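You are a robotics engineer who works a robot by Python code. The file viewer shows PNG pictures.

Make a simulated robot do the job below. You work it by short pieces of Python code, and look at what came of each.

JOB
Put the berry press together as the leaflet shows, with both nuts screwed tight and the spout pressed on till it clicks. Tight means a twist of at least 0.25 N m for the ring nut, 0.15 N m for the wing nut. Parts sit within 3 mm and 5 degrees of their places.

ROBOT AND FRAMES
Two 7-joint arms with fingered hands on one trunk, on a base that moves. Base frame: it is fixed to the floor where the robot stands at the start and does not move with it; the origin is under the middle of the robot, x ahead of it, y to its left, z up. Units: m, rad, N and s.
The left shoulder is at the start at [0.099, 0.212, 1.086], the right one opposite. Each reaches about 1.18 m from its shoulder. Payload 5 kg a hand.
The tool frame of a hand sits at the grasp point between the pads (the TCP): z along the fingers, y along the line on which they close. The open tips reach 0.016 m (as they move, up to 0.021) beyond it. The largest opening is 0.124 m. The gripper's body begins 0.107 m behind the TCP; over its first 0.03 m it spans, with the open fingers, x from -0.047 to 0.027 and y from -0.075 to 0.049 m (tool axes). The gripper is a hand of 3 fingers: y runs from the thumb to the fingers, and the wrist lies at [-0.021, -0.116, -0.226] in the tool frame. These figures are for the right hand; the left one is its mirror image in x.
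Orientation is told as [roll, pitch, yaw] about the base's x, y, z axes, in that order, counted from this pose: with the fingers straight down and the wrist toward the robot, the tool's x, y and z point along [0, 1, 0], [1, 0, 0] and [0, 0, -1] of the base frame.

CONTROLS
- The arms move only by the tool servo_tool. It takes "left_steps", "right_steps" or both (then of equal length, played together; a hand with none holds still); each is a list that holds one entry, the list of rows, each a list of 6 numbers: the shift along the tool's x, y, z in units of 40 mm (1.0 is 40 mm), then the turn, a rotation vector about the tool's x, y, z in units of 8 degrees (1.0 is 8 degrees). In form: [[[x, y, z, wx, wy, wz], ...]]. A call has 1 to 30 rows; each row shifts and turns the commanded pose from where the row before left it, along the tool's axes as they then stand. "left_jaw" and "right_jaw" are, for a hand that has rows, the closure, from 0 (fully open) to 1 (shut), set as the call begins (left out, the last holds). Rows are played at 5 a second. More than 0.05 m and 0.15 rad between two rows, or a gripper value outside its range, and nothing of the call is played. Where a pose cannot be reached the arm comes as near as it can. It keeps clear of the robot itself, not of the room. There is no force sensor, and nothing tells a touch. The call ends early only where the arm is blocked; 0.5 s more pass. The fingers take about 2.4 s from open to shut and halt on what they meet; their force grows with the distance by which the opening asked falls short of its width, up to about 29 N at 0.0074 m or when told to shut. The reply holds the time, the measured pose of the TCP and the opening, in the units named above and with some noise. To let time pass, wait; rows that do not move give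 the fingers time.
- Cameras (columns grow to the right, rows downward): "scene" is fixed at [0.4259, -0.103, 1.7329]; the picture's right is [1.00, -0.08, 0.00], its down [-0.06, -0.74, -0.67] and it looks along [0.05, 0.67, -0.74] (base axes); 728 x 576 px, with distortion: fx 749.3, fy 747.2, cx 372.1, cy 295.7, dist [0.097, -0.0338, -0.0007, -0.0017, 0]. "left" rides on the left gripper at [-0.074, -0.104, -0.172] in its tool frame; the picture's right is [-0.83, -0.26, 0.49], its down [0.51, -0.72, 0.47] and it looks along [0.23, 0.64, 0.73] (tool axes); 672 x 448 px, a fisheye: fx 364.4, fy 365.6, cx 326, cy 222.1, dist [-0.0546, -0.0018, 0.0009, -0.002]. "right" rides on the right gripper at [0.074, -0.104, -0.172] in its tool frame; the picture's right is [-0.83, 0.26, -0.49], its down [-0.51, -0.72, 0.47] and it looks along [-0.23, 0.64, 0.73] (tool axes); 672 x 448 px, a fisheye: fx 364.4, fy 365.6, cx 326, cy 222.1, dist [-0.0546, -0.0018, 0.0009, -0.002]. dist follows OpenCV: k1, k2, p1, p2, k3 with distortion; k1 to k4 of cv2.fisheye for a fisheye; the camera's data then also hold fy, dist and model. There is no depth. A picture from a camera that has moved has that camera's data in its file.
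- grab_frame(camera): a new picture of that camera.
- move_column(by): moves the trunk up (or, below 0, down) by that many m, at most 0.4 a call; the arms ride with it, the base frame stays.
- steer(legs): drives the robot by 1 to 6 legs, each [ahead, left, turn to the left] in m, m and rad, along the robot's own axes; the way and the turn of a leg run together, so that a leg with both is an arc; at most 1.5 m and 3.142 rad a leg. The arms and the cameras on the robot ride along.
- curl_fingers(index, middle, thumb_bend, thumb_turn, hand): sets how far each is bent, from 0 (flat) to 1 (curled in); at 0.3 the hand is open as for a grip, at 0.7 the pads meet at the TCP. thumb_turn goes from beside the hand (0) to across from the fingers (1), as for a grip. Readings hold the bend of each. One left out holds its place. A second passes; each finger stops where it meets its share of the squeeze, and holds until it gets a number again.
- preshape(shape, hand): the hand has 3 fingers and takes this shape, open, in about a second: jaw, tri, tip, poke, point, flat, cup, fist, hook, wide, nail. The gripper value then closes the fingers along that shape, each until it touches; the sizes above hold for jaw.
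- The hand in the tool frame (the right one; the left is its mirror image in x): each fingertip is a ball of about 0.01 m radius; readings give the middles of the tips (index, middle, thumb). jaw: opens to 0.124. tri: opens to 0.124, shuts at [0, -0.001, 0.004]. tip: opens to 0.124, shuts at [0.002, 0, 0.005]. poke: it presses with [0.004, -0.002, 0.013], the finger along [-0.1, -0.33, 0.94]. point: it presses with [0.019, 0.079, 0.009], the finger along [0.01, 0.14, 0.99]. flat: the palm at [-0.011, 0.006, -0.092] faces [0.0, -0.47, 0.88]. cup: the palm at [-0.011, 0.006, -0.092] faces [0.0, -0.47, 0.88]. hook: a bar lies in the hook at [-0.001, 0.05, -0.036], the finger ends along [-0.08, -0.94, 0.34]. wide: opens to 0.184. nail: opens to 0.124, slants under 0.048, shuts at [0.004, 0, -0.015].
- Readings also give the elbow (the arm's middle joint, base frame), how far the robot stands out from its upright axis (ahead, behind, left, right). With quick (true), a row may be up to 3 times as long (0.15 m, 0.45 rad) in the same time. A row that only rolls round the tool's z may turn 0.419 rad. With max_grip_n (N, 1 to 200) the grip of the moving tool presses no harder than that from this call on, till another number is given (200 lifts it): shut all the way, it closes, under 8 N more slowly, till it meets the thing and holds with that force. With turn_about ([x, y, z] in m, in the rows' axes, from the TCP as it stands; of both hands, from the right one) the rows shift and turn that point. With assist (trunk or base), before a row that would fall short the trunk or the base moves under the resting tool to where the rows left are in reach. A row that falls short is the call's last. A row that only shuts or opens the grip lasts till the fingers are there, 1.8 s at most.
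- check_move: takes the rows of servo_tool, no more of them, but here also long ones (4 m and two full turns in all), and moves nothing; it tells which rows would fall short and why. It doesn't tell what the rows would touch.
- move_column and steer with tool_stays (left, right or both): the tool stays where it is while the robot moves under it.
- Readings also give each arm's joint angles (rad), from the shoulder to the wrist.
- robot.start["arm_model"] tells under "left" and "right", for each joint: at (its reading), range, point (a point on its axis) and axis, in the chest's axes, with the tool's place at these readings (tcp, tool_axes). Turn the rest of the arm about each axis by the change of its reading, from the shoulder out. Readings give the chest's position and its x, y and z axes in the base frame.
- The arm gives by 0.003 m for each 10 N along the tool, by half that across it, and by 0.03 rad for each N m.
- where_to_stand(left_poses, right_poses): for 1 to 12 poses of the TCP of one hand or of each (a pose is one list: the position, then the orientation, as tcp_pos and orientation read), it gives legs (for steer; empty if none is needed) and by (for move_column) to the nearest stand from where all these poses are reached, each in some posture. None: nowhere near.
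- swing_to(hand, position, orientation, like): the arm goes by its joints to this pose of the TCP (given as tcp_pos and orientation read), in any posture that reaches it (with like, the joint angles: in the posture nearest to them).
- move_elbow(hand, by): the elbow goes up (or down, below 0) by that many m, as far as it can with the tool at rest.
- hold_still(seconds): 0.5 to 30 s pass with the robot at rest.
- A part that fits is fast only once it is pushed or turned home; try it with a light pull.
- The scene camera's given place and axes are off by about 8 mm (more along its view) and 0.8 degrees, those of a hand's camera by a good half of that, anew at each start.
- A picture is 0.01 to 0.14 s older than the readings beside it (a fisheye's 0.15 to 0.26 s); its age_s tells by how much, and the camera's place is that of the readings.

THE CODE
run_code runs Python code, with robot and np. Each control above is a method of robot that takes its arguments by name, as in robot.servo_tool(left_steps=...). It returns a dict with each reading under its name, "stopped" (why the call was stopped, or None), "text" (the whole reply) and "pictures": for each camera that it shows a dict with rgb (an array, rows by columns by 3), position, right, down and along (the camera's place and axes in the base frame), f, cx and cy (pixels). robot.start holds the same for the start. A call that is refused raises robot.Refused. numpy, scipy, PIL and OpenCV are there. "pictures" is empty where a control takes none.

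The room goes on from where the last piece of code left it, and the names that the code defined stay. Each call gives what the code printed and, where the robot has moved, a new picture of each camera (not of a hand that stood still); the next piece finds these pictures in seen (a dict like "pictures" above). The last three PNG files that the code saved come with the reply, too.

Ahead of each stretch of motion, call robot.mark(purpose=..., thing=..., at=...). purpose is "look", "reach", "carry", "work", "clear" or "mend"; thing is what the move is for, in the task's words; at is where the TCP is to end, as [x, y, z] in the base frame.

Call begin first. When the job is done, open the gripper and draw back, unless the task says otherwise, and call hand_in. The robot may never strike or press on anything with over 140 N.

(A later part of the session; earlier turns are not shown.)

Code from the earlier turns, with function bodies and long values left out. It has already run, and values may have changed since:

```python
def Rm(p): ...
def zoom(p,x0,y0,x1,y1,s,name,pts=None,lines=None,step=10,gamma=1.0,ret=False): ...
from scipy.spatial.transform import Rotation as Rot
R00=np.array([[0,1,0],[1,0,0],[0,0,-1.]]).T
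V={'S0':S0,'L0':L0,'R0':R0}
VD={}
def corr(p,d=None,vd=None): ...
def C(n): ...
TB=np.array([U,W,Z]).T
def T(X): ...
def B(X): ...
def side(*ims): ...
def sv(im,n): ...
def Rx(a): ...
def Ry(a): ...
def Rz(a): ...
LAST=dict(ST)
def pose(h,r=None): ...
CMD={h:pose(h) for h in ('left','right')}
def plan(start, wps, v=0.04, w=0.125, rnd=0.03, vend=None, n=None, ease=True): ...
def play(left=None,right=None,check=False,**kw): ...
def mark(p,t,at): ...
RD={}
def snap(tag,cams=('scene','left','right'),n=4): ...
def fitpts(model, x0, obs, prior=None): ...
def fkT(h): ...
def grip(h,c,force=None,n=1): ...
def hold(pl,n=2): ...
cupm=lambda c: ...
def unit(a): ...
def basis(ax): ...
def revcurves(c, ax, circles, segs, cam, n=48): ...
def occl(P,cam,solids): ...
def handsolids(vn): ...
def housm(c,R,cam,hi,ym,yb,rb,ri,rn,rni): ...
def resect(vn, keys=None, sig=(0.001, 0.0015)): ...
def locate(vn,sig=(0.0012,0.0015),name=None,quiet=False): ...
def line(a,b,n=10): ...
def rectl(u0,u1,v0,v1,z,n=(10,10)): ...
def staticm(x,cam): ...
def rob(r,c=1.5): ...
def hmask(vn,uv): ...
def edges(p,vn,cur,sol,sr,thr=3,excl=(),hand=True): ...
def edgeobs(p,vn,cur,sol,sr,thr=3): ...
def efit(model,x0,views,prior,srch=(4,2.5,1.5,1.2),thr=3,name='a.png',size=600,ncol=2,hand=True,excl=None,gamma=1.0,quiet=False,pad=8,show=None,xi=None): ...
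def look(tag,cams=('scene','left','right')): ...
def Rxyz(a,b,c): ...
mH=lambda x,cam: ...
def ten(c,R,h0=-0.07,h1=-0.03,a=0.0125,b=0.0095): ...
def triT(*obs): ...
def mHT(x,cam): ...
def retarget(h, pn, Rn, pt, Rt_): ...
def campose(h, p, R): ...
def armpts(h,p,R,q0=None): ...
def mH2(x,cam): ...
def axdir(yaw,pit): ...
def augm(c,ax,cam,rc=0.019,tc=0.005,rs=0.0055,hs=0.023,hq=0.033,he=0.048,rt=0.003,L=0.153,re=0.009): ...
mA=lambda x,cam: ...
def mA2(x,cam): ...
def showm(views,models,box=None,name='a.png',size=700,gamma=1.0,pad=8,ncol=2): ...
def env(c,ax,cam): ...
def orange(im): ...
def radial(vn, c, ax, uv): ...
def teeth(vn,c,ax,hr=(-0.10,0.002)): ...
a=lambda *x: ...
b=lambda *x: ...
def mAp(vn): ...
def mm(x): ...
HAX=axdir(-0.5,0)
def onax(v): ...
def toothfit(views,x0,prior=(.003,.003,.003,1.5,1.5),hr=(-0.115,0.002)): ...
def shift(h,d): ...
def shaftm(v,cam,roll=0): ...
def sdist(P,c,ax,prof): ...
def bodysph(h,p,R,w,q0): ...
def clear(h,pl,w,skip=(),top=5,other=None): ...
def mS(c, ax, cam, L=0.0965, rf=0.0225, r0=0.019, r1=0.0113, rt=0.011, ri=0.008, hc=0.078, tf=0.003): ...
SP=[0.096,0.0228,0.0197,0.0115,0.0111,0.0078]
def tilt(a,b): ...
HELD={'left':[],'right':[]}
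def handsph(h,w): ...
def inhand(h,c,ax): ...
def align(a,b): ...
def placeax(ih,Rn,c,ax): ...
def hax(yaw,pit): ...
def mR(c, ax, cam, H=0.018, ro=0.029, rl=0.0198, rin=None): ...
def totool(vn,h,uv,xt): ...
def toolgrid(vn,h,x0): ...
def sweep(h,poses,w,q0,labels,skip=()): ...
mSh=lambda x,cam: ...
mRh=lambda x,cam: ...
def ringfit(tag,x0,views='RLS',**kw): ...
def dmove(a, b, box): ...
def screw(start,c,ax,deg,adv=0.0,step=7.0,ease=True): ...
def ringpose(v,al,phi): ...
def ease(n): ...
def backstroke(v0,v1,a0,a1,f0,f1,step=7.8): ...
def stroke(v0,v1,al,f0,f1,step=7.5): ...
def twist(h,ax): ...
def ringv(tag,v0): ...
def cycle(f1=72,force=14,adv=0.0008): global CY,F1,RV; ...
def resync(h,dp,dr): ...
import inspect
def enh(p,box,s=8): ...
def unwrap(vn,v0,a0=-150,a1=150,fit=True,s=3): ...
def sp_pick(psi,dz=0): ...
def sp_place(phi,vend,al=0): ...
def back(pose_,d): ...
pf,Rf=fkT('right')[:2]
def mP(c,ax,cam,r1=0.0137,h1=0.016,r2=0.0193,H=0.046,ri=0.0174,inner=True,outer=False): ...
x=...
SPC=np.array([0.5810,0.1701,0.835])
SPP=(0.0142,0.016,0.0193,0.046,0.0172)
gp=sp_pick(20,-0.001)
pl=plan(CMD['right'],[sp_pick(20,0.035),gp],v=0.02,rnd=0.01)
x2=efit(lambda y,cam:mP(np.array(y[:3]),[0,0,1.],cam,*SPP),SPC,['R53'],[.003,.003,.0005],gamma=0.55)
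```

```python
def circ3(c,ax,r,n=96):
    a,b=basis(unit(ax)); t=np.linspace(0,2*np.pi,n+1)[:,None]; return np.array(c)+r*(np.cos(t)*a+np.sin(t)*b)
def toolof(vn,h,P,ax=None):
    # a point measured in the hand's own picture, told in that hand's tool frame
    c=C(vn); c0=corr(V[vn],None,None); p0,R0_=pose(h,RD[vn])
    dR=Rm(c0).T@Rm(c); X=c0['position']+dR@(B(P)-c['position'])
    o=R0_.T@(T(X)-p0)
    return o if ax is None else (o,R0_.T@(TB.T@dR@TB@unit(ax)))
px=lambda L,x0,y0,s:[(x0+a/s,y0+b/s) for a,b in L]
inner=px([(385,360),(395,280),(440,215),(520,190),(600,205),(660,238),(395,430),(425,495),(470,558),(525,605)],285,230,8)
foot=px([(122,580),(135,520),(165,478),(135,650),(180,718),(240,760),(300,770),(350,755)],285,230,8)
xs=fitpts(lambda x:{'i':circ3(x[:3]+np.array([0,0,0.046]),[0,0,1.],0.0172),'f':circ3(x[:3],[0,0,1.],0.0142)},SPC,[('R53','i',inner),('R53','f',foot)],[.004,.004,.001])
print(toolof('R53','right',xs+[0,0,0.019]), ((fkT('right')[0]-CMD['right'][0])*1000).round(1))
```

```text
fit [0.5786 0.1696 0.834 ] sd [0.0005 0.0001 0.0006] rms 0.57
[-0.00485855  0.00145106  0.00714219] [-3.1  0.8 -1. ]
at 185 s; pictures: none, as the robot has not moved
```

```python
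resync('right',[-2.6,0.9,-0.6],[-0.1,0,-0.05])
mark('reach','spout',CMD['right'][0])
grip('right',1.0,14,n=1)
snap('54',('right',))
sv(side(zoom(V['R53'],285,230,385,340,6,0,ret=True,gamma=0.55),zoom(V['R54'],285,230,385,340,6,0,ret=True,gamma=0.55)),'b.png')
```

```text
right t= 187.5 p [0.5778 0.1741 0.8586] rpy [-0.11  0.06 19.91] w 0.0231 q [ 1.76  0.87 -1.76  2.26  0.58 -1.14  1.29] elb [ 0.38 -0.31  1.18]
   err mm [0.5 0.2 0.5] deg [-0.03  0.01 -0.04]
   tips [[0.0085, 0.0172, 0.0047], [-0.0173, 0.0196, 0.0059], [-0.0003, -0.0238, 0.0032]] bend [0.65, 0.64, 0.61, 1.0] fk err [-1.  -0.1 -0.5]
at 187 s; pictures: scene, right, b.png
```

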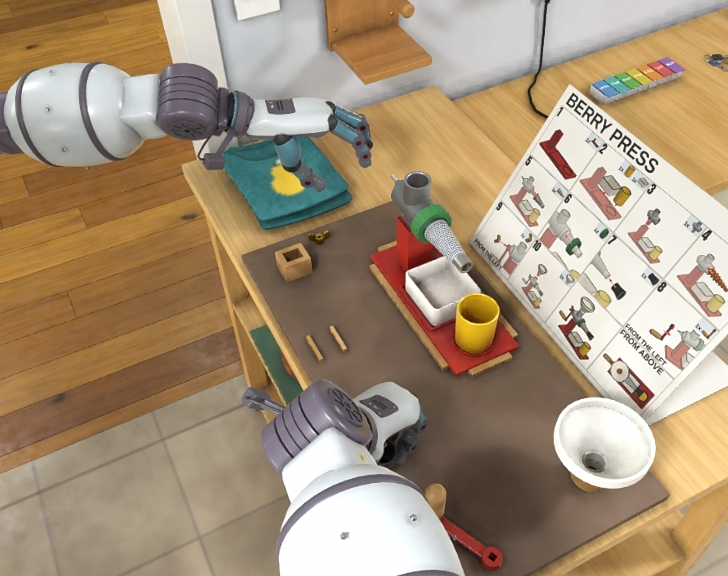

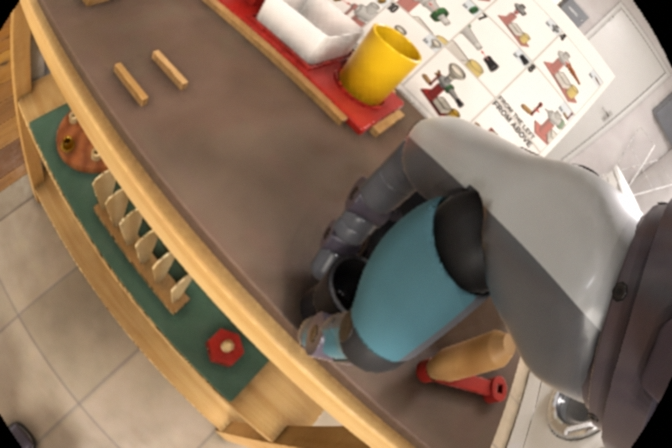

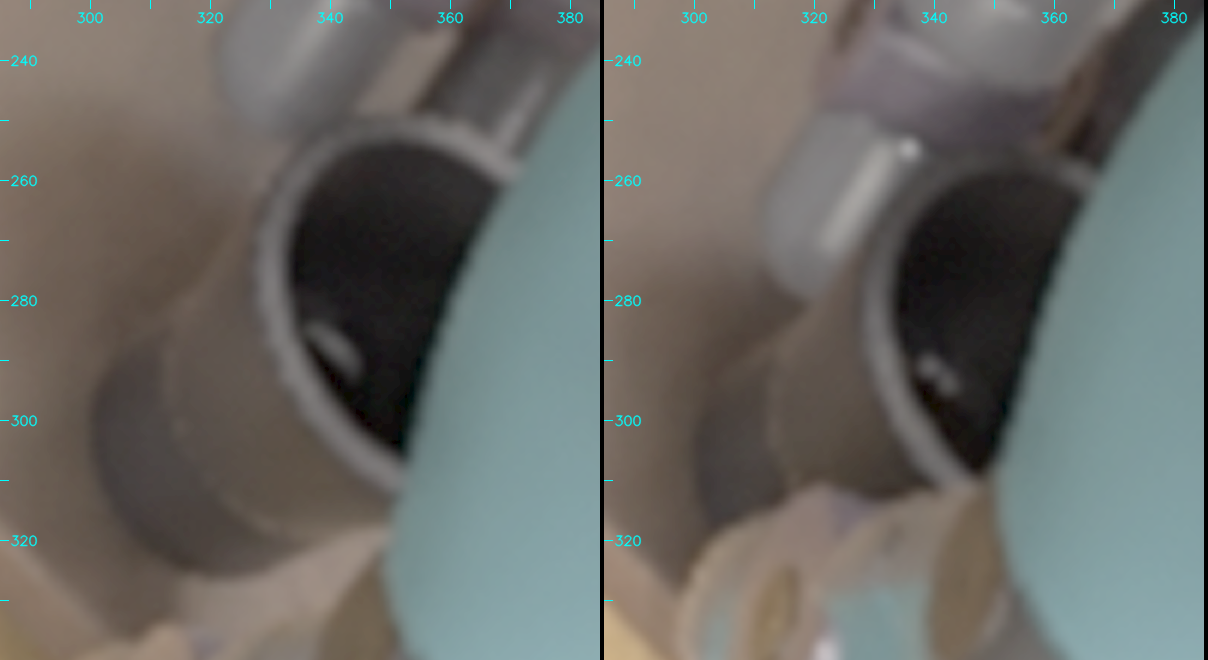

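```python
IHP=(np.array([-0.0045,-0.0015,0.026]),np.array([0,0,1.]))   # narrow end and its direction, in the tool
TIP=np.array([0.7935,0.3255,0.9705])
def sp_at(d,phi=14):
    return placeax(IHP,Rz(-0.5)@Ry(phi)@Rx(90)@R00,TIP+HAX*d,HAX)
HELD['right']=[]
p0=CMD['right']
w1=(p0[0]+[0,0,0.05],p0[1]); w2=(np.array([0.70,0.225,0.985]),Rz(8)@Ry(10)@Rx(50)@R00)
pl=plan(p0,[w1,w2,sp_at(-0.035),sp_at(-0.012)],v=[0.03,0.045,0.04,0.015],rnd=0.02)
clear('right',pl,0.025,skip=('spout',),top=7)
r=play(right=pl,check=True)
```

```text
clear(18 rows): ['cup 19mm middle@17', 'sieve 24mm thumb@17', 'table 24mm index@0', 'hopper 32mm wrist@15', 'knob 32mm wrist@17', 'tray 66mm middle@17', 'leaflet 101mm middle@17'] joint margin 0.22 j 4
every row is in reach
right fingertips at the last pose, as now bent (base frame): [[0.636, 0.587, 0.98], [0.633, 0.586, 0.955], [0.598, 0.569, 0.981]]
at 187 s; pictures: scene
```

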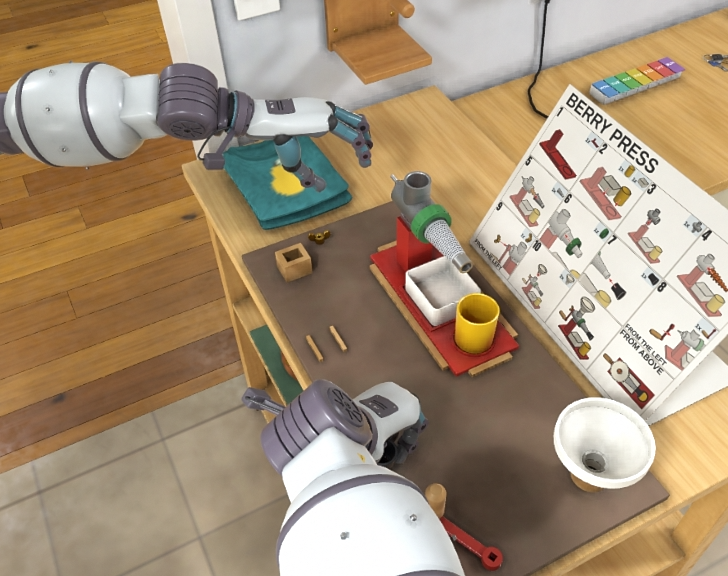

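```python
mark('carry','spout',sp_at(-0.012)[0])
play(right=hold(pl,2))
print(LAST['right_fingertips'],((fkT('right')[0]-CMD['right'][0])*1000).round(1))
look('55')
sv(side(zoom(V['R55'],230,230,390,360,5,0,ret=True,gamma=0.65),zoom(V['L55'],510,20,630,130,6,0,ret=True,gamma=0.75)),'b.png')
```

```text
right t= 192.0 p [0.7953 0.2868 0.9753] rpy [90.24 14.09 -0.65] w 0.0193 q [ 1.36  0.72 -1.25  1.66  1.8  -0.07  1.04] elb [ 0.37 -0.26  1.04]
   err mm [-0.4 -0.7  0.8] deg [ 0.23  0.09 -0.21]
[[0.0089, 0.0164, 0.004], [-0.0154, 0.0177, 0.004], [0.0013, -0.0223, 0.0041]] [ 1.  -2.9  0.9]
L55 pts 16 edges 311 shift(table) mm [ 0.9  1.9 -0.6] rot mrad [ 1.6  1.2 -1.1] med 0.54
R55 pts 19 edges 195 shift(table) mm [ 0.3 -0.6  0.2] rot mrad [-2.1 -1.2  1.2] med 0.43
at 192 s; pictures: scene, right, b.png
```

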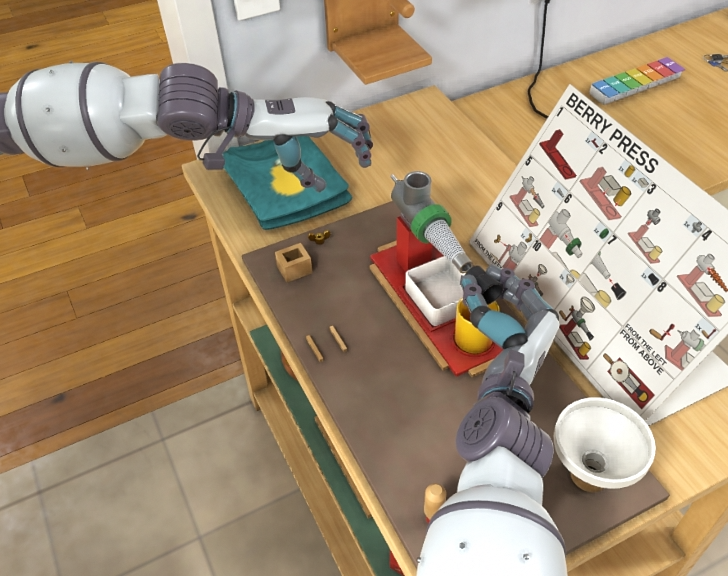

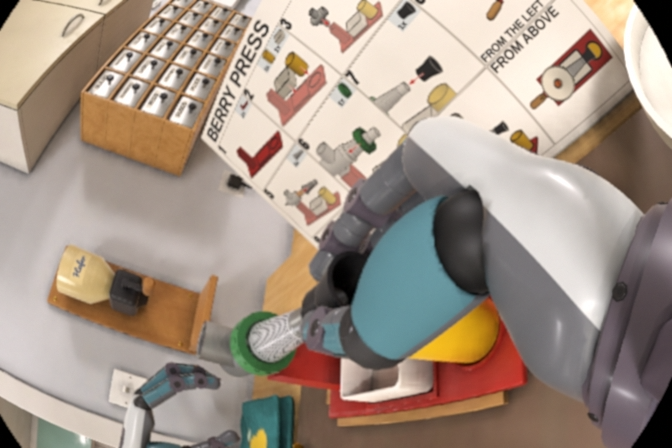

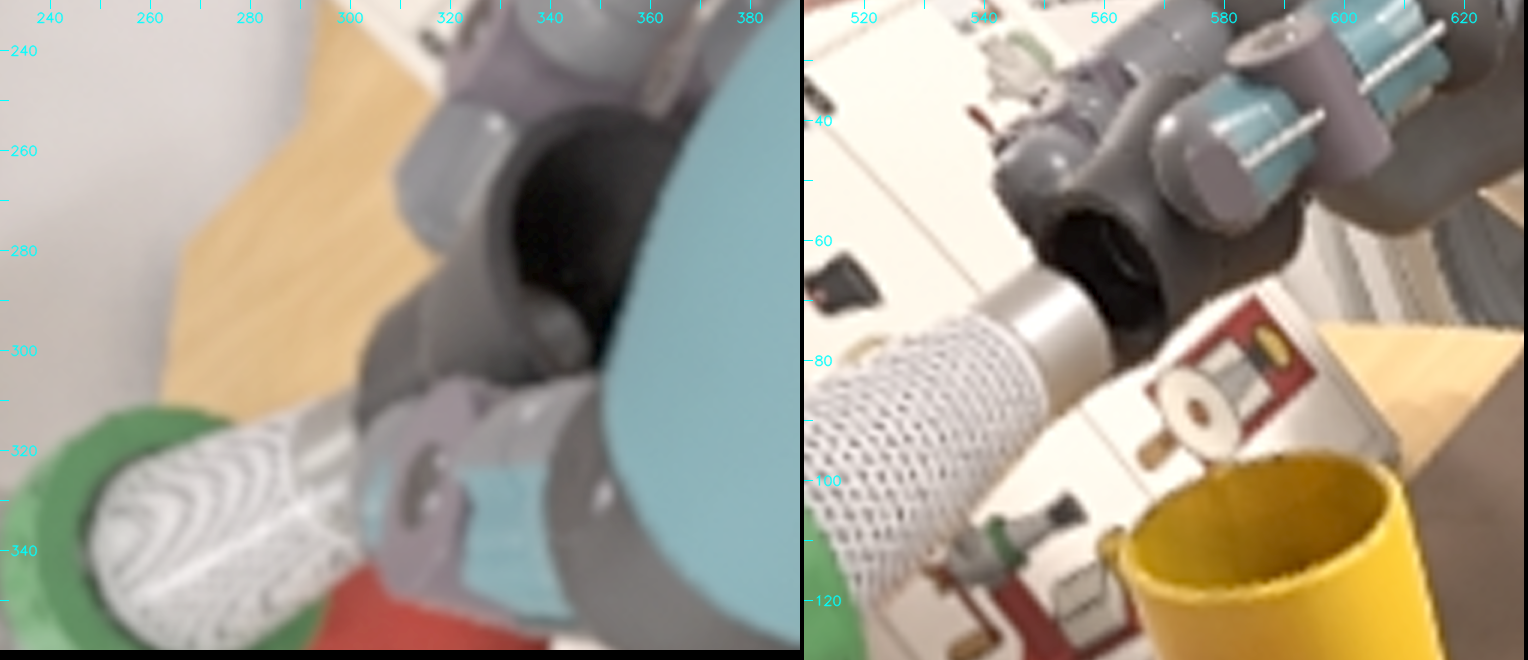

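```python
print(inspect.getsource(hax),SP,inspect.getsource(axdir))
ims=[zoom(V['L55'],535,20,605,90,10,0,ret=True,gamma=0.55),zoom(V['R55'],280,245,370,335,8,0,ret=True,gamma=0.55)]
sv(side(*ims),'a.png')
sv(side(zoom(V['S55'],440,240,510,310,10,0,ret=True,gamma=0.6),zoom(V['S52'],440,240,510,310,10,0,ret=True,gamma=0.6)),'b.png')
xs=efit(mSh,[0.7945,0.4215,0.9715,-0.5,-0.5],['L52','S52','L55','R55'],[.002,.002,.002,1.5,1.5],name='c.png',size=500,excl={'R55':[(298,230,400,400)],'L55':[(548,0,640,85)]})
print('tip',xs[:3]+hax(xs[3],xs[4])*SP[0])
```

```text
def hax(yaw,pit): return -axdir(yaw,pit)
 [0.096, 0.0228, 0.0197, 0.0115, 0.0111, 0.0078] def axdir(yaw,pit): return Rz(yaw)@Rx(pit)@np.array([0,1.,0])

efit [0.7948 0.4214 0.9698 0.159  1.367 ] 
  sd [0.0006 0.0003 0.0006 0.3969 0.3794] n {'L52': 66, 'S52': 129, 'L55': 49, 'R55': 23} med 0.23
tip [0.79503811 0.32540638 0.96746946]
at 192 s; pictures: a.png, b.png, c.png
```

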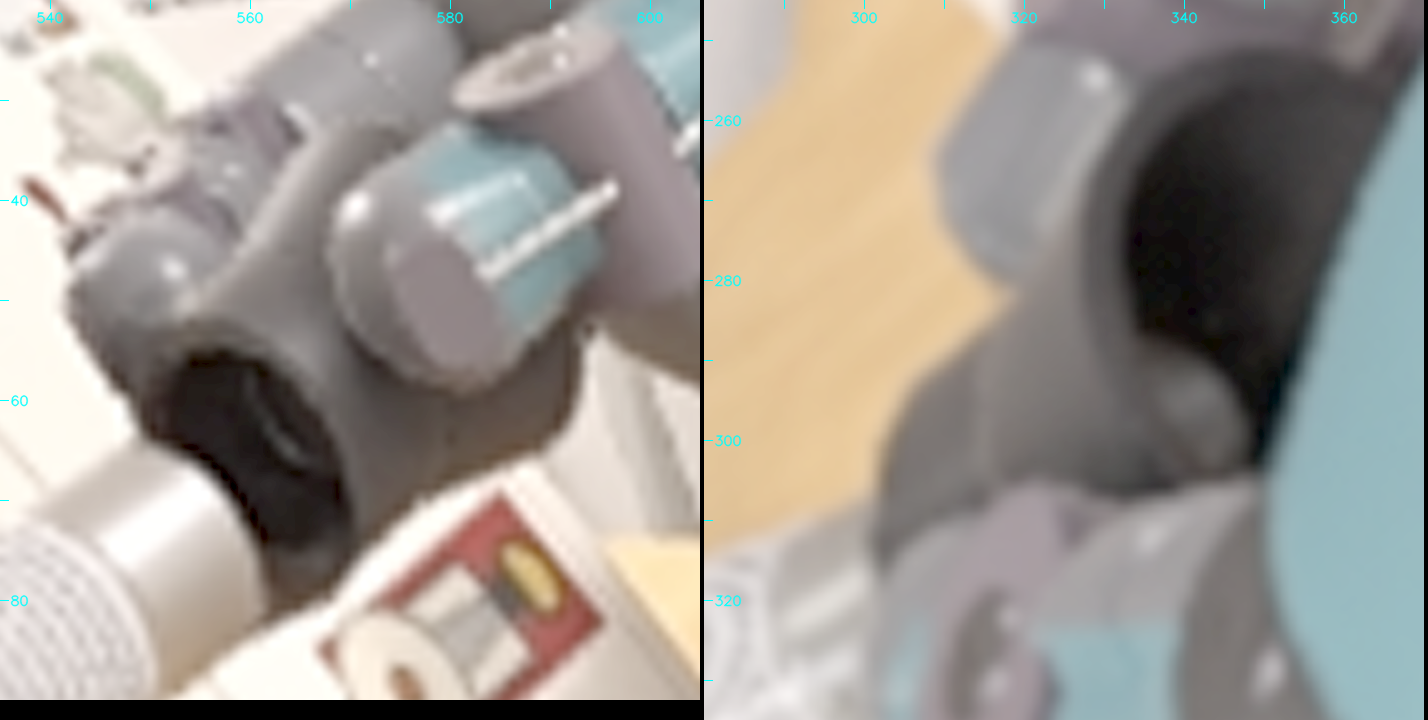

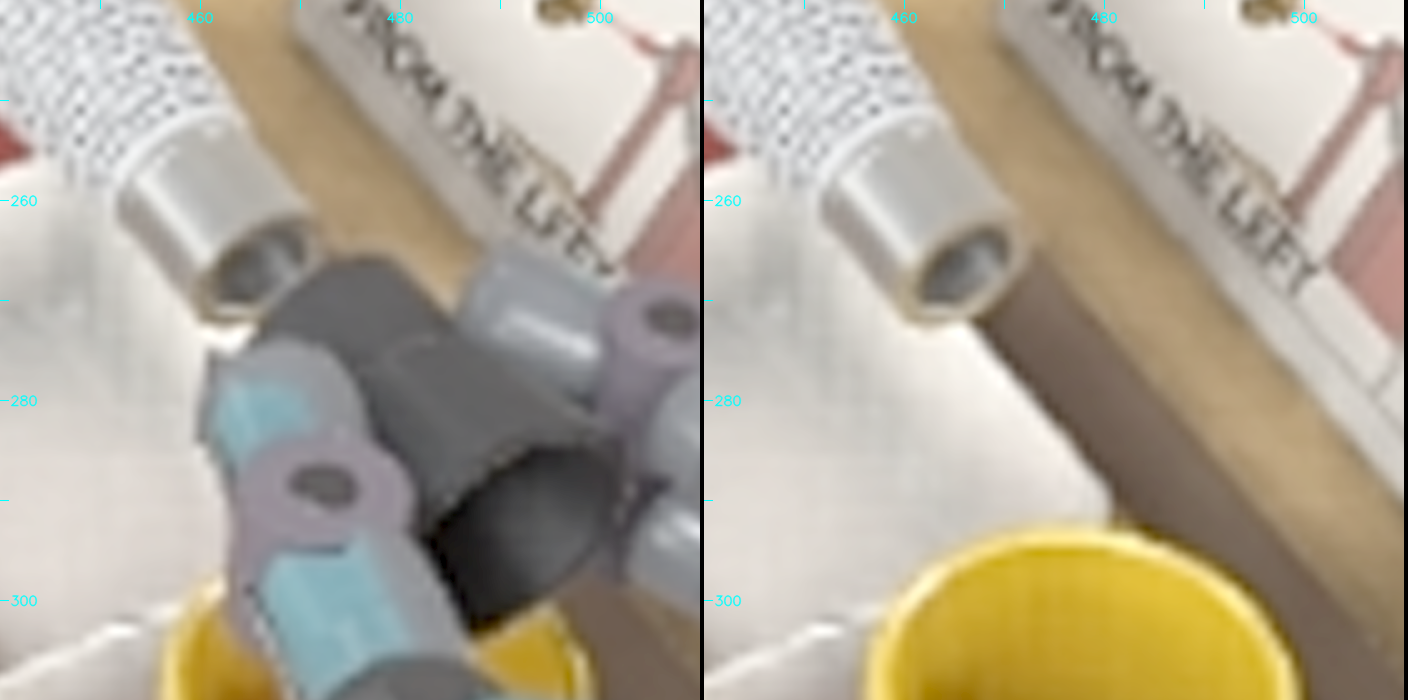

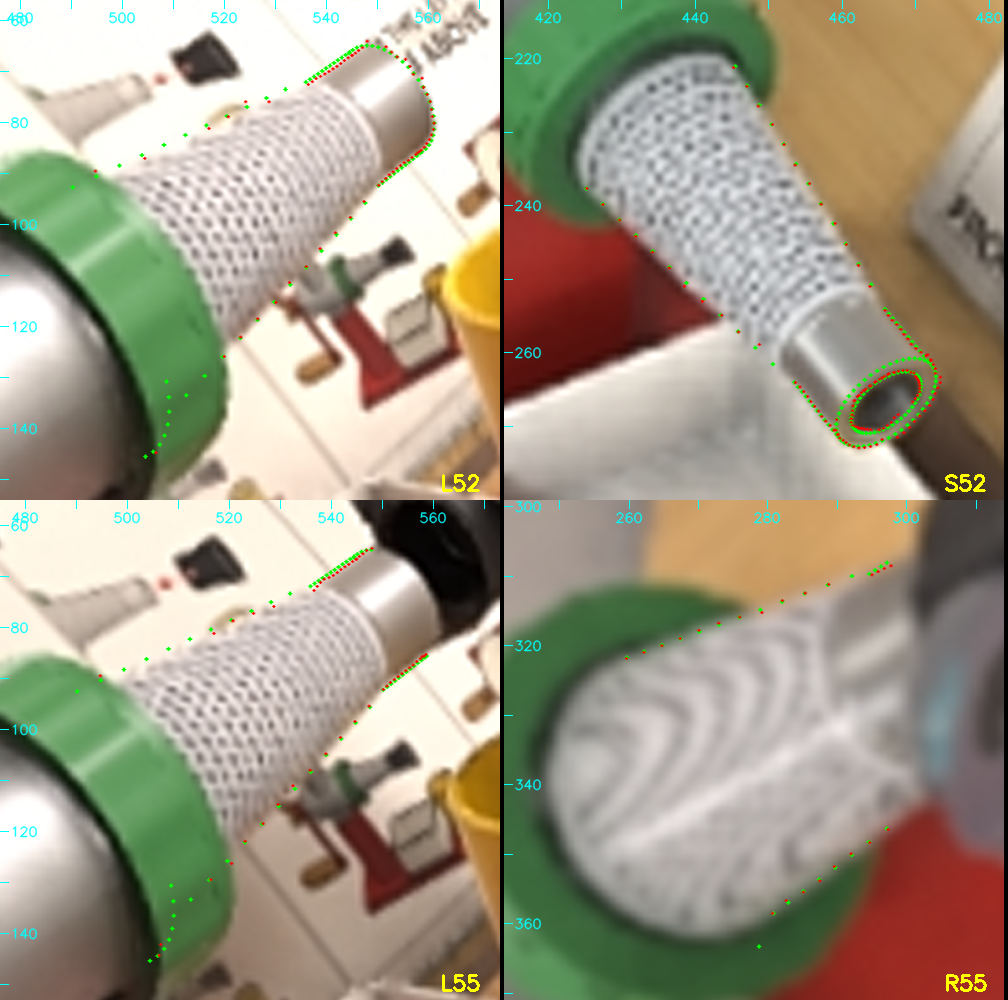

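```python
def spcur(c,ax,cams):
    r1,h1,r2,H,ri=SPP; ax=unit(ax); d={'ni':circ3(c,ax,0.0115),'no':circ3(c,ax,r1),'j':circ3(c+ax*h1,ax,r1),'wo':circ3(c+ax*H,ax,r2),'wi':circ3(c+ax*H,ax,ri)}
    for k,cam in cams.items():
        s=revcurves(c,ax,[],[(0,r1,h1,r1+1e-6),(h1,r1,H,r2)],cam)
        d[k+'s']=np.vstack([s[0],s[2],[c+ax*0.3],s[3][::-1],s[1][::-1]]) 
    return d
cams={k:T(C(k+'55')['position']) for k in 'LRS'}
pL=lambda L:px(L,535,20,10); pR=lambda L:px([(a-704,b) for a,b in L],280,245,8); pS=lambda L:px(L,440,240,10)
obs=[('L55','ni',pL([(160,385),(185,355),(225,348),(280,370),(325,420),(348,480),(350,530)])),('L55','no',pL([(320,595),(345,572)])),('L55','Ls',pL([(370,555),(420,510),(470,485),(530,455),(260,215),(290,175)])),('L55','wo',pL([(565,420),(582,370),(370,125)])),
('R55','wi',pR([(1125,230),(1140,160),(1200,105)])),('R55','wo',pR([(1085,230),(1105,150),(1160,80),(1260,48)])),('R55','no',pR([(872,540),(880,460),(915,390)])),('R55','Rs',pR([(960,350),(1000,310),(1050,250)])),('R55','j',pR([(975,400),(980,460)])),
('S55','no',pS([(262,320),(290,285),(330,262),(370,255),(400,265)])),('S55','Ss',pS([(430,305),(520,385),(570,415)])),('S55','wi',pS([(440,540),(470,490),(520,455),(570,448)])),('S55','j',pS([(385,355),(410,340)]))]
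xp=fitpts(lambda x:spcur(np.array(x[:3]),hax(x[3],x[4]),cams),[0.794,0.312,0.97,0,0],obs,[.005,.005,.005,8,8])
mPh=lambda x,cam:(lambda cs:(cs[0],cs[1]+mSh(xs,cam)[1]))(mP(np.array(x[:3]),hax(x[3],x[4]),cam,*SPP))
xp2=efit(mPh,xp,['L55','R55','S55'],[.002,.002,.002,3,3],srch=(1.5,1.2),ncol=3,size=480,gamma=0.55,thr=2,excl={'L55':[(567,33,600,59)],'R55':[(300,305,400,400)],'S55':[(455,273,481,310)]})
print('in tool',toolof('R55','right',xp[:3],-hax(xp[3],xp[4])))
```

```text
fit [ 0.7935  0.3079  0.9706  1.774  -1.5584] sd [0.0002 0.0002 0.0001 0.4803 0.2736] rms 0.59
efit [ 0.7937  0.3082  0.9708  1.3006 -1.3376] 
  sd [0.0003 0.0003 0.0002 0.762  0.3942] n {'L55': 104, 'R55': 39, 'S55': 40} med 0.35
in tool (array([-0.00544042, -0.00062828,  0.02144308]), array([-0.04203854, -0.03232027,  0.99859309]))
at 192 s; pictures: a.png
```

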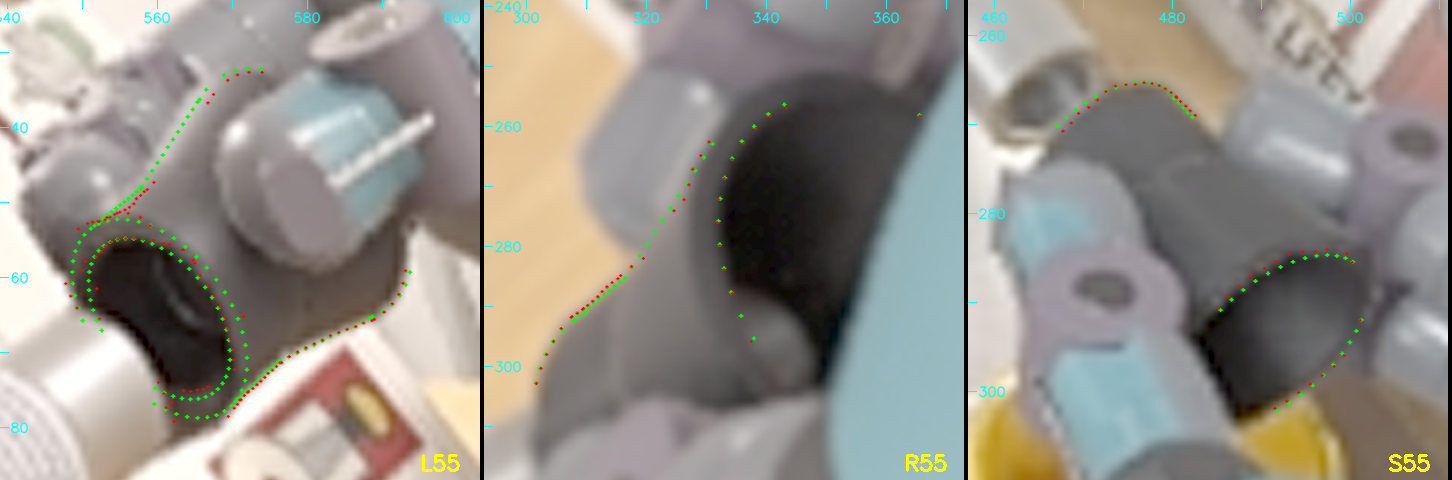

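```python
TIP=np.array([0.7950,0.3254,0.9675]); SAX=axdir(0.0,0.8)
IHP=inhand('right',[0.7936,0.3080,0.9707],axdir(1.5,-1.4))
def sp_at(d,off=(0,0,0)): return placeax(IHP,CMD['right'][1],TIP+np.array(off)/1000+SAX*d,SAX)
tg=sp_at(-0.003); mark('carry','spout',tg[0])
play(right=hold(plan(CMD['right'],[tg],v=0.008),2))
snap('56'); VD['L56']=VD['L55']; locate('R56')
xp3=efit(mPh,np.r_[TIP-SAX*0.003,0,0.8],['L56','R56','S56'],[.002,.002,.002,3,3],srch=(2,1.5,1.2),ncol=3,size=480,gamma=0.55,thr=2,excl={'L56':[(559,40,595,68)],'R56':[(300,305,400,400)],'S56':[(450,265,476,310)]})
sv(side(zoom(V['L56'],525,30,595,100,7,0,ret=True,gamma=0.55),zoom(V['S56'],435,235,505,305,7,0,ret=True,gamma=0.6),zoom(V['R56'],270,260,350,350,6,0,ret=True,gamma=0.6)),'b.png')
```

```text
right t= 193.5 p [0.7971 0.3009 0.9725] rpy [92.59 13.92 -1.51] w 0.0202 q [ 1.38  0.7  -1.32  1.65  1.61  0.02  1.26] elb [ 0.38 -0.25  1.04]
   err mm [ 0.5 -0.8  2. ] deg [ 0.31 -0.14 -0.14]
R56 pts 18 edges 182 shift(table) mm [ 0.6 -0.   0.9] rot mrad [-1.5  1.  -1. ] med 0.29
efit [0.7959 0.3239 0.9671 0.5371 0.7532] 
  sd [0.0003 0.0004 0.0002 0.6791 0.4301] n {'L56': 96, 'R56': 24, 'S56': 43} med 0.21
at 193 s; pictures: scene, right, a.png, b.png
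```

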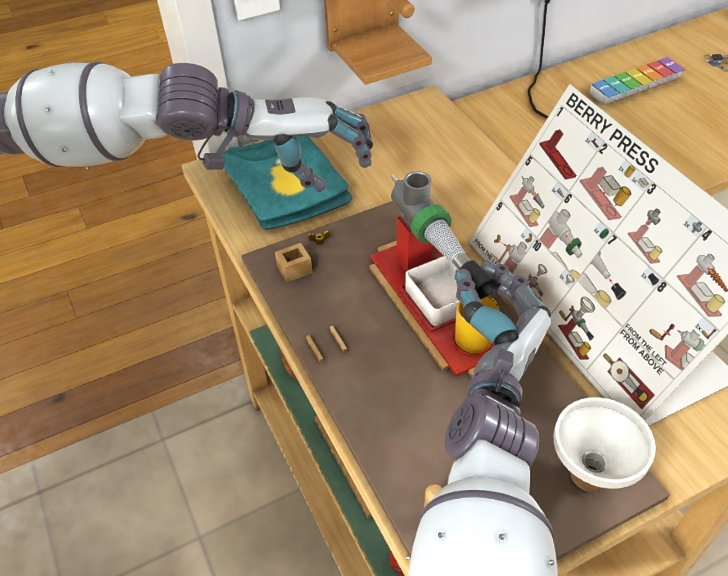

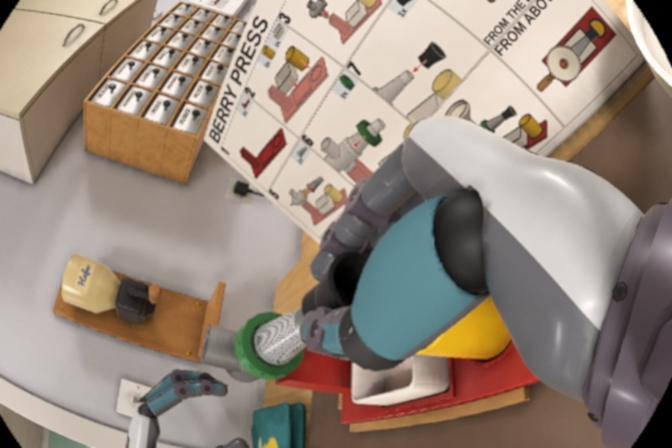

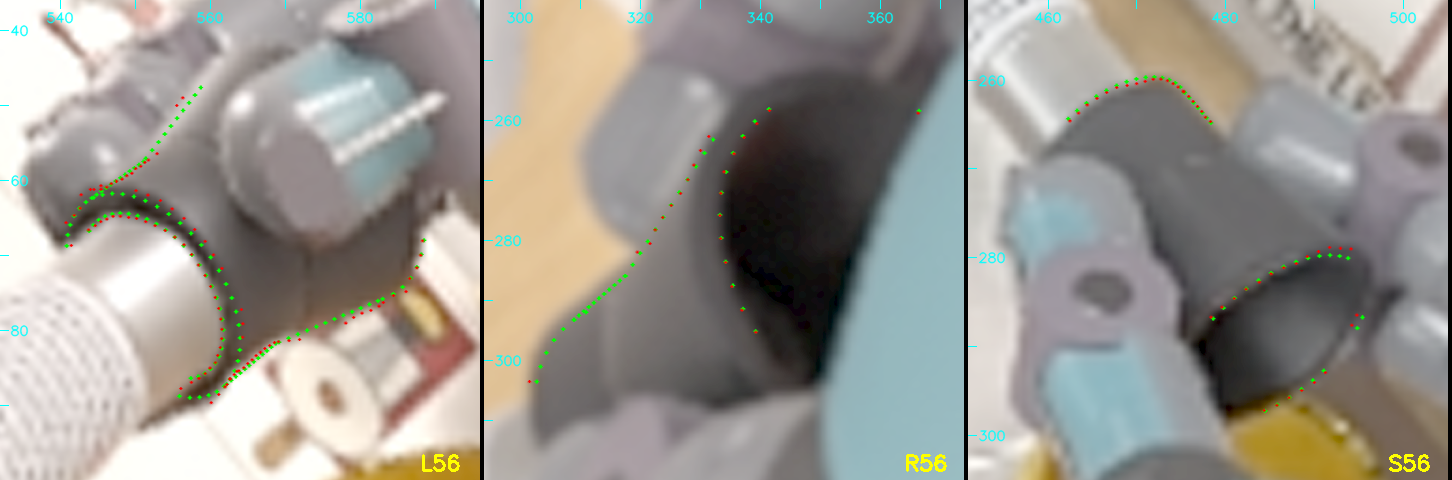

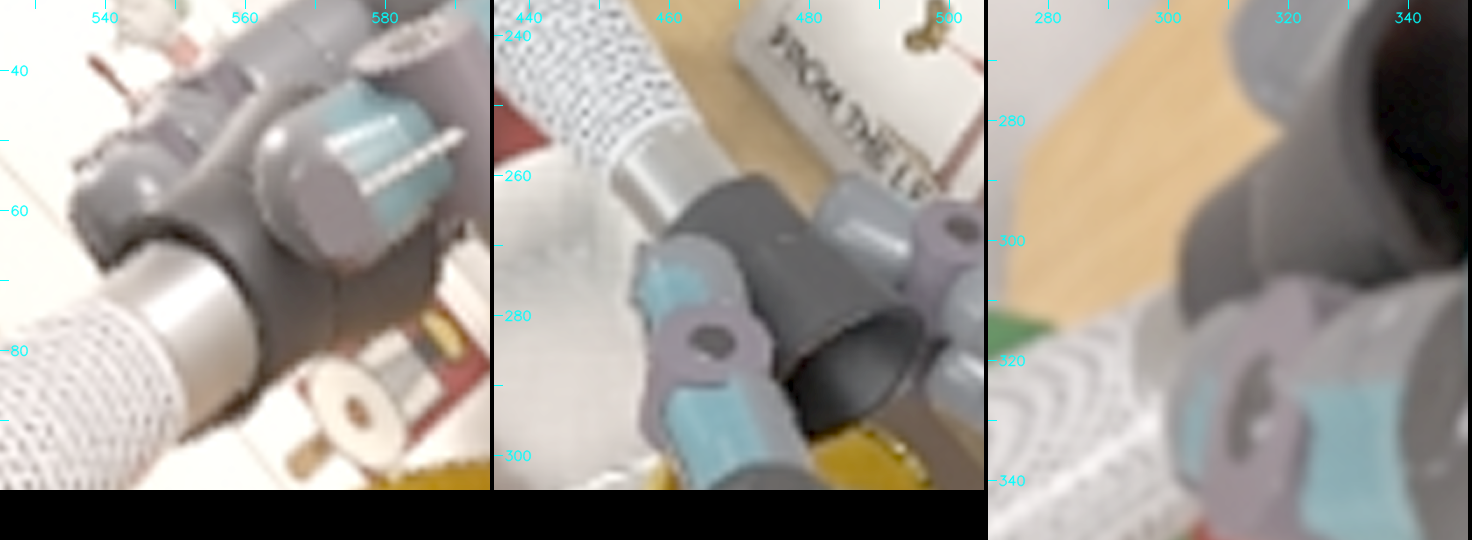

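```python
IHP=inhand('right',xp3[:3],axdir(0.3,0.8))
tg=sp_at(0.009,(0.1,0,0)); mark('work','spout',tg[0])
play(right=hold([sp_at(-0.001,(0.1,0,0))]+[sp_at(d,(0.1,0,0)) for d in (0.001,0.0035,0.006,0.008,0.009)],2),right_jaw=1.0,max_grip_n=22)
print(LAST['right_fingertips'])
snap('57'); VD['L57']=VD['L55']; locate('R57')
print('housing',dmove('L55','L57',(455,85,520,150)),'tray',dmove('L55','L57',(520,175,600,215)))
sv(side(zoom(V['L57'],525,30,595,100,7,0,ret=True,gamma=0.55),zoom(V['S57'],435,235,505,305,7,0,ret=True,gamma=0.6),zoom(V['R57'],280,240,370,330,6,0,ret=True,gamma=0.6)),'b.png')
```

```text
right t= 195.1 p [0.7964 0.3108 0.9712] rpy [92.48 13.81 -1.86] w 0.0197 q [ 1.51  0.7  -1.51  1.66  1.83  0.14  1.14] elb [ 0.41 -0.25  1.08]
   err mm [ 0.7 -1.4  0.2] deg [ 0.19 -0.26 -0.16]
[[0.0085, 0.0166, 0.0042], [-0.016, 0.018, 0.0038], [0.0012, -0.0221, 0.0022]]
R57 pts 17 edges 188 shift(table) mm [ 0.8 -0.5 -0.1] rot mrad [-2.2  2.1  0.6] med 0.3
housing [0.33 0.16 1.  ] tray [0.16 0.12 1.  ]
at 195 s; pictures: scene, right, b.png
```

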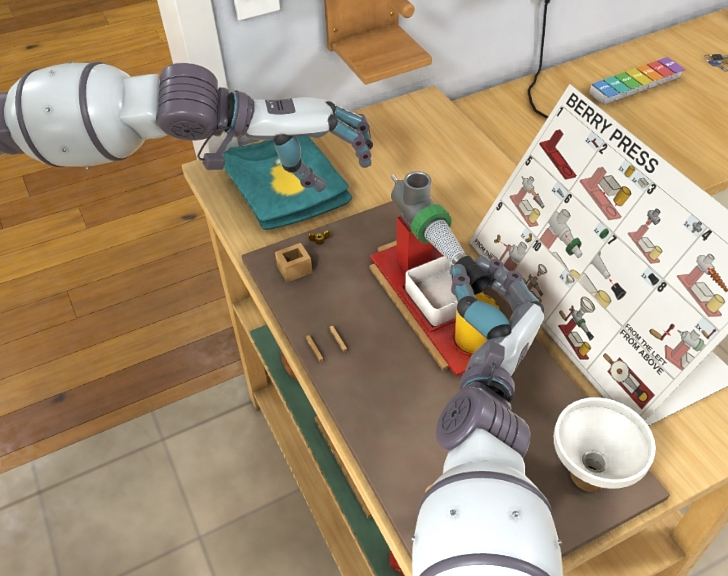

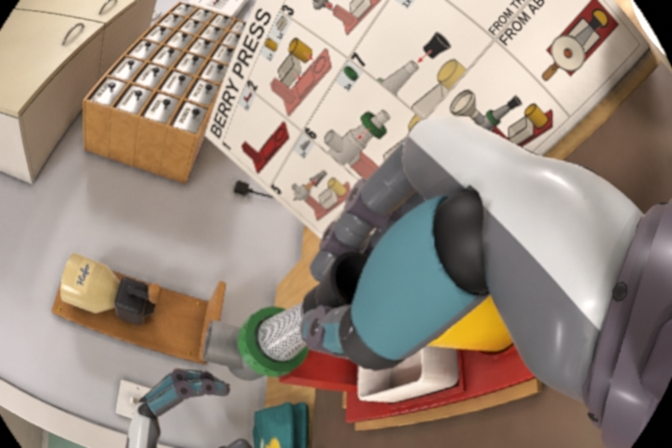

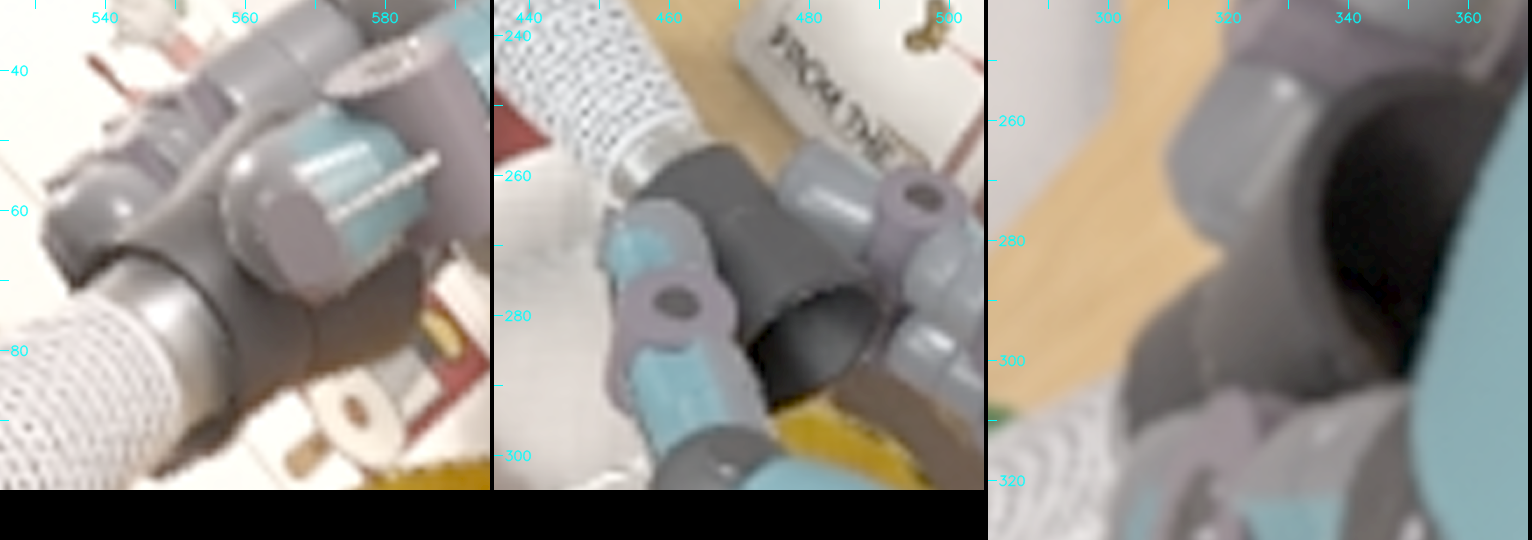

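```python
def spdepth(tag,d0):
    VD['L'+tag]=VD['L55']
    ex={'L'+tag:[(552,38,595,76),(520,50,548,70)],'S'+tag:[(445,255,472,310),(472,250,500,268)]}
    x=efit(lambda y,cam:mPh(np.r_[TIP+SAX*y[0]+[y[1],0,y[2]],y[3],0.8+y[4]],cam),[d0,0,0,0,0],['L'+tag,'S'+tag],[.004,.001,.001,1.5,1.5],srch=(3,2,1.5,1.2),size=600,gamma=0.55,thr=2,excl=ex,hand=False)
    return x
spdepth('57',0.008)
tg=sp_at(0.017); mark('work','spout',tg[0])
play(right=hold([sp_at(d,(0.1,0,0)) for d in (0.011,0.013,0.015,0.017)],2))
print(LAST['right_fingertips'])
snap('58'); 
print('housing',dmove('L55','L58',(455,85,520,150)),'tray',dmove('L55','L58',(520,175,600,215)))
spdepth('58',0.014)
sv(side(zoom(V['L58'],525,30,595,100,7,0,ret=True,gamma=0.55),zoom(V['S58'],435,235,505,305,7,0,ret=True,gamma=0.6),zoom(V['R58'],280,240,370,330,6,0,ret=True,gamma=0.6)),'b.png')
```

```text
efit [ 0.0101  0.0003 -0.001  -1.0394  1.2462] 
  sd [0.0004 0.0004 0.0003 0.8681 0.613 ] n {'L57': 50, 'S57': 40} med 0.23
right t= 196.4 p [0.7967 0.3176 0.9729] rpy [92.7  13.98 -2.09] w 0.0198 q [ 1.54  0.69 -1.54  1.66  1.88  0.16  1.11] elb [ 0.41 -0.24  1.08]
   err mm [ 1.1 -2.6  1.8] deg [ 0.42 -0.1  -0.44]
[[0.008, 0.016, 0.0043], [-0.016, 0.018, 0.0038], [0.0012, -0.0221, 0.0022]]
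housing [-0.26  0.64  1.  ] tray [-0.17  0.49  1.  ]
efit [ 0.0151 -0.0005 -0.0012  0.1345 -0.4716] 
  sd [0.0004 0.0004 0.0003 0.9252 0.5897] n {'L58': 58, 'S58': 41} med 0.19
at 196 s; pictures: scene, right, a.png, b.png
```

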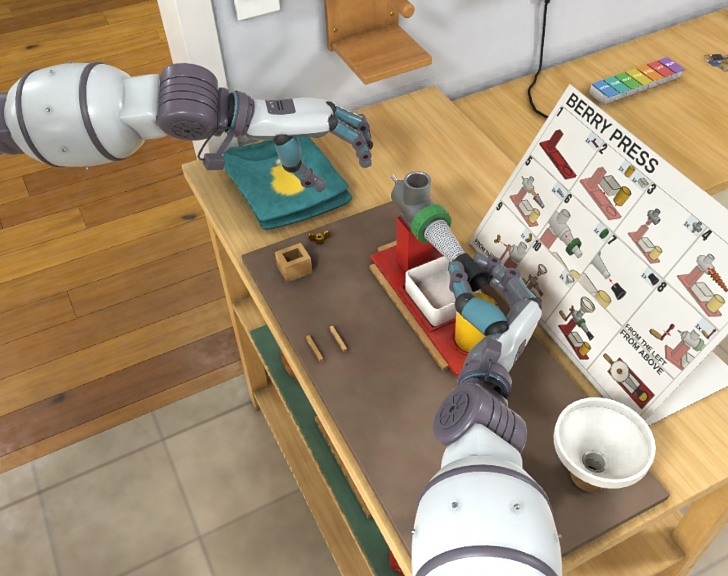

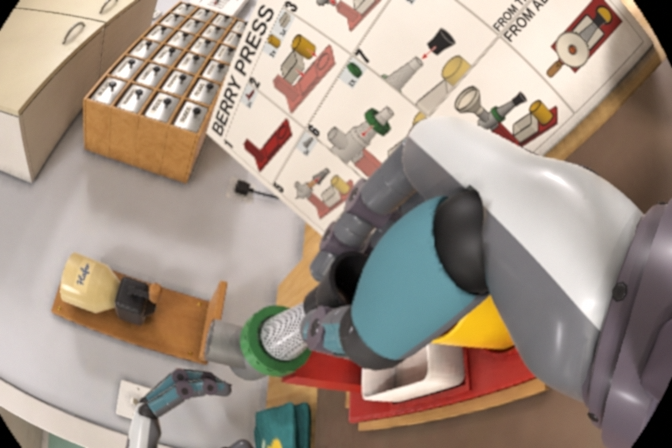

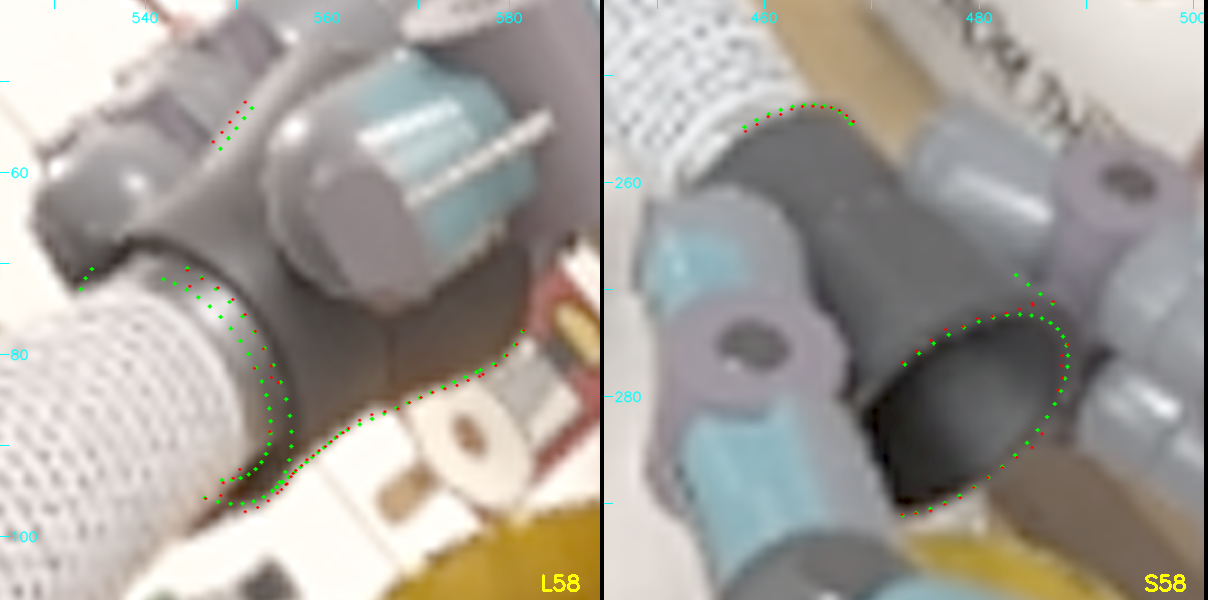

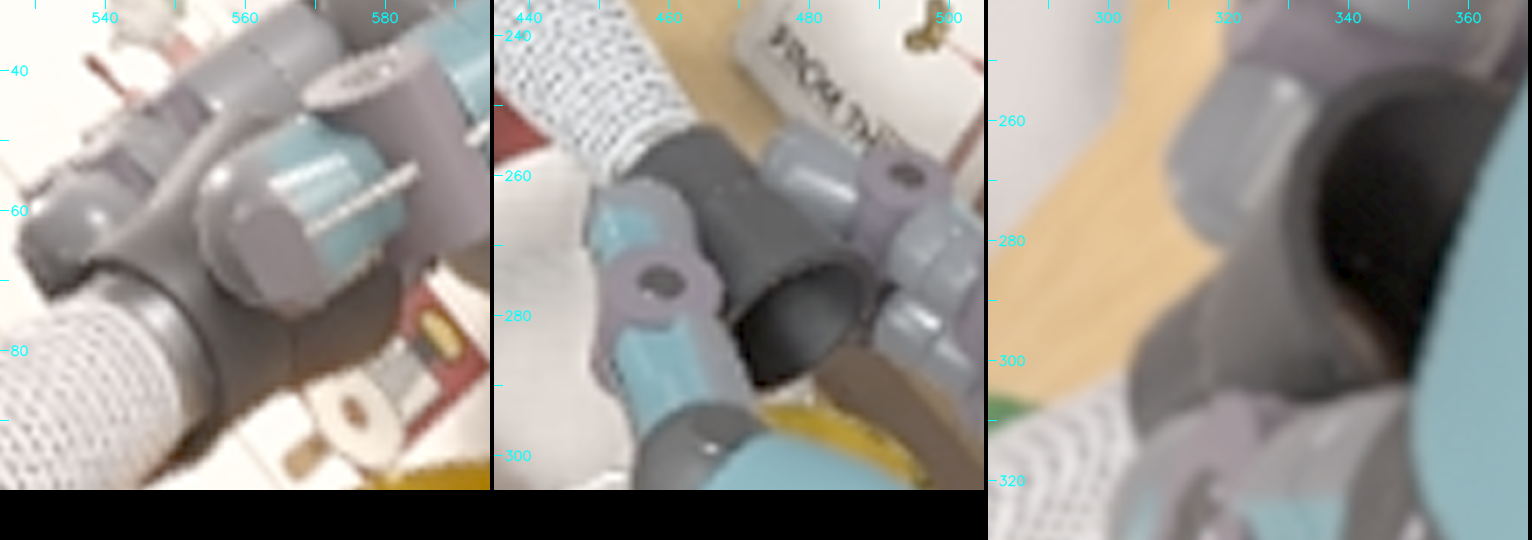

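```python
tg=sp_at(0.021); mark('work','spout',tg[0])
play(right=hold([sp_at(d,(0.1,0,0)) for d in (0.0185,0.020,0.021)],1))
print(LAST['right_fingertips'])
snap('59'); 
print('housing',dmove('L55','L59',(455,85,520,150)),'tray',dmove('L55','L59',(520,175,600,215)),'cup',dmove('L55','L59',(562,100,612,150)),'leaflet',dmove('L55','L59',(400,25,500,75)))
spdepth('59',0.016)
sv(side(zoom(V['L59'],525,30,595,100,7,0,ret=True,gamma=0.55),zoom(V['S59'],435,235,505,305,7,0,ret=True,gamma=0.6),zoom(V['R59'],280,240,370,330,6,0,ret=True,gamma=0.6)),'b.png')
```

```text
right t= 197.3 p [0.7965 0.3175 0.9742] rpy [92.7  13.81 -2.03] w 0.0197 q [ 1.55  0.69 -1.56  1.66  1.9   0.17  1.09] elb [ 0.41 -0.24  1.09]
   err mm [ 0.8 -6.7  3. ] deg [ 0.42 -0.27 -0.38]
[[0.0082, 0.0153, 0.0052], [-0.016, 0.018, 0.0038], [0.0012, -0.0221, 0.0022]]
housing [-1.14  1.52  0.99] tray [-0.55  1.05  0.99] cup [-0.52  1.04  0.94] leaflet [-0.45  0.63  0.99]
efit [ 0.0135  0.0008  0.0017 -0.1975 -1.223 ] 
  sd [0.0004 0.0004 0.0003 0.9308 0.5561] n {'L59': 61, 'S59': 42} med 0.33
at 197 s; pictures: scene, a.png, b.png
```

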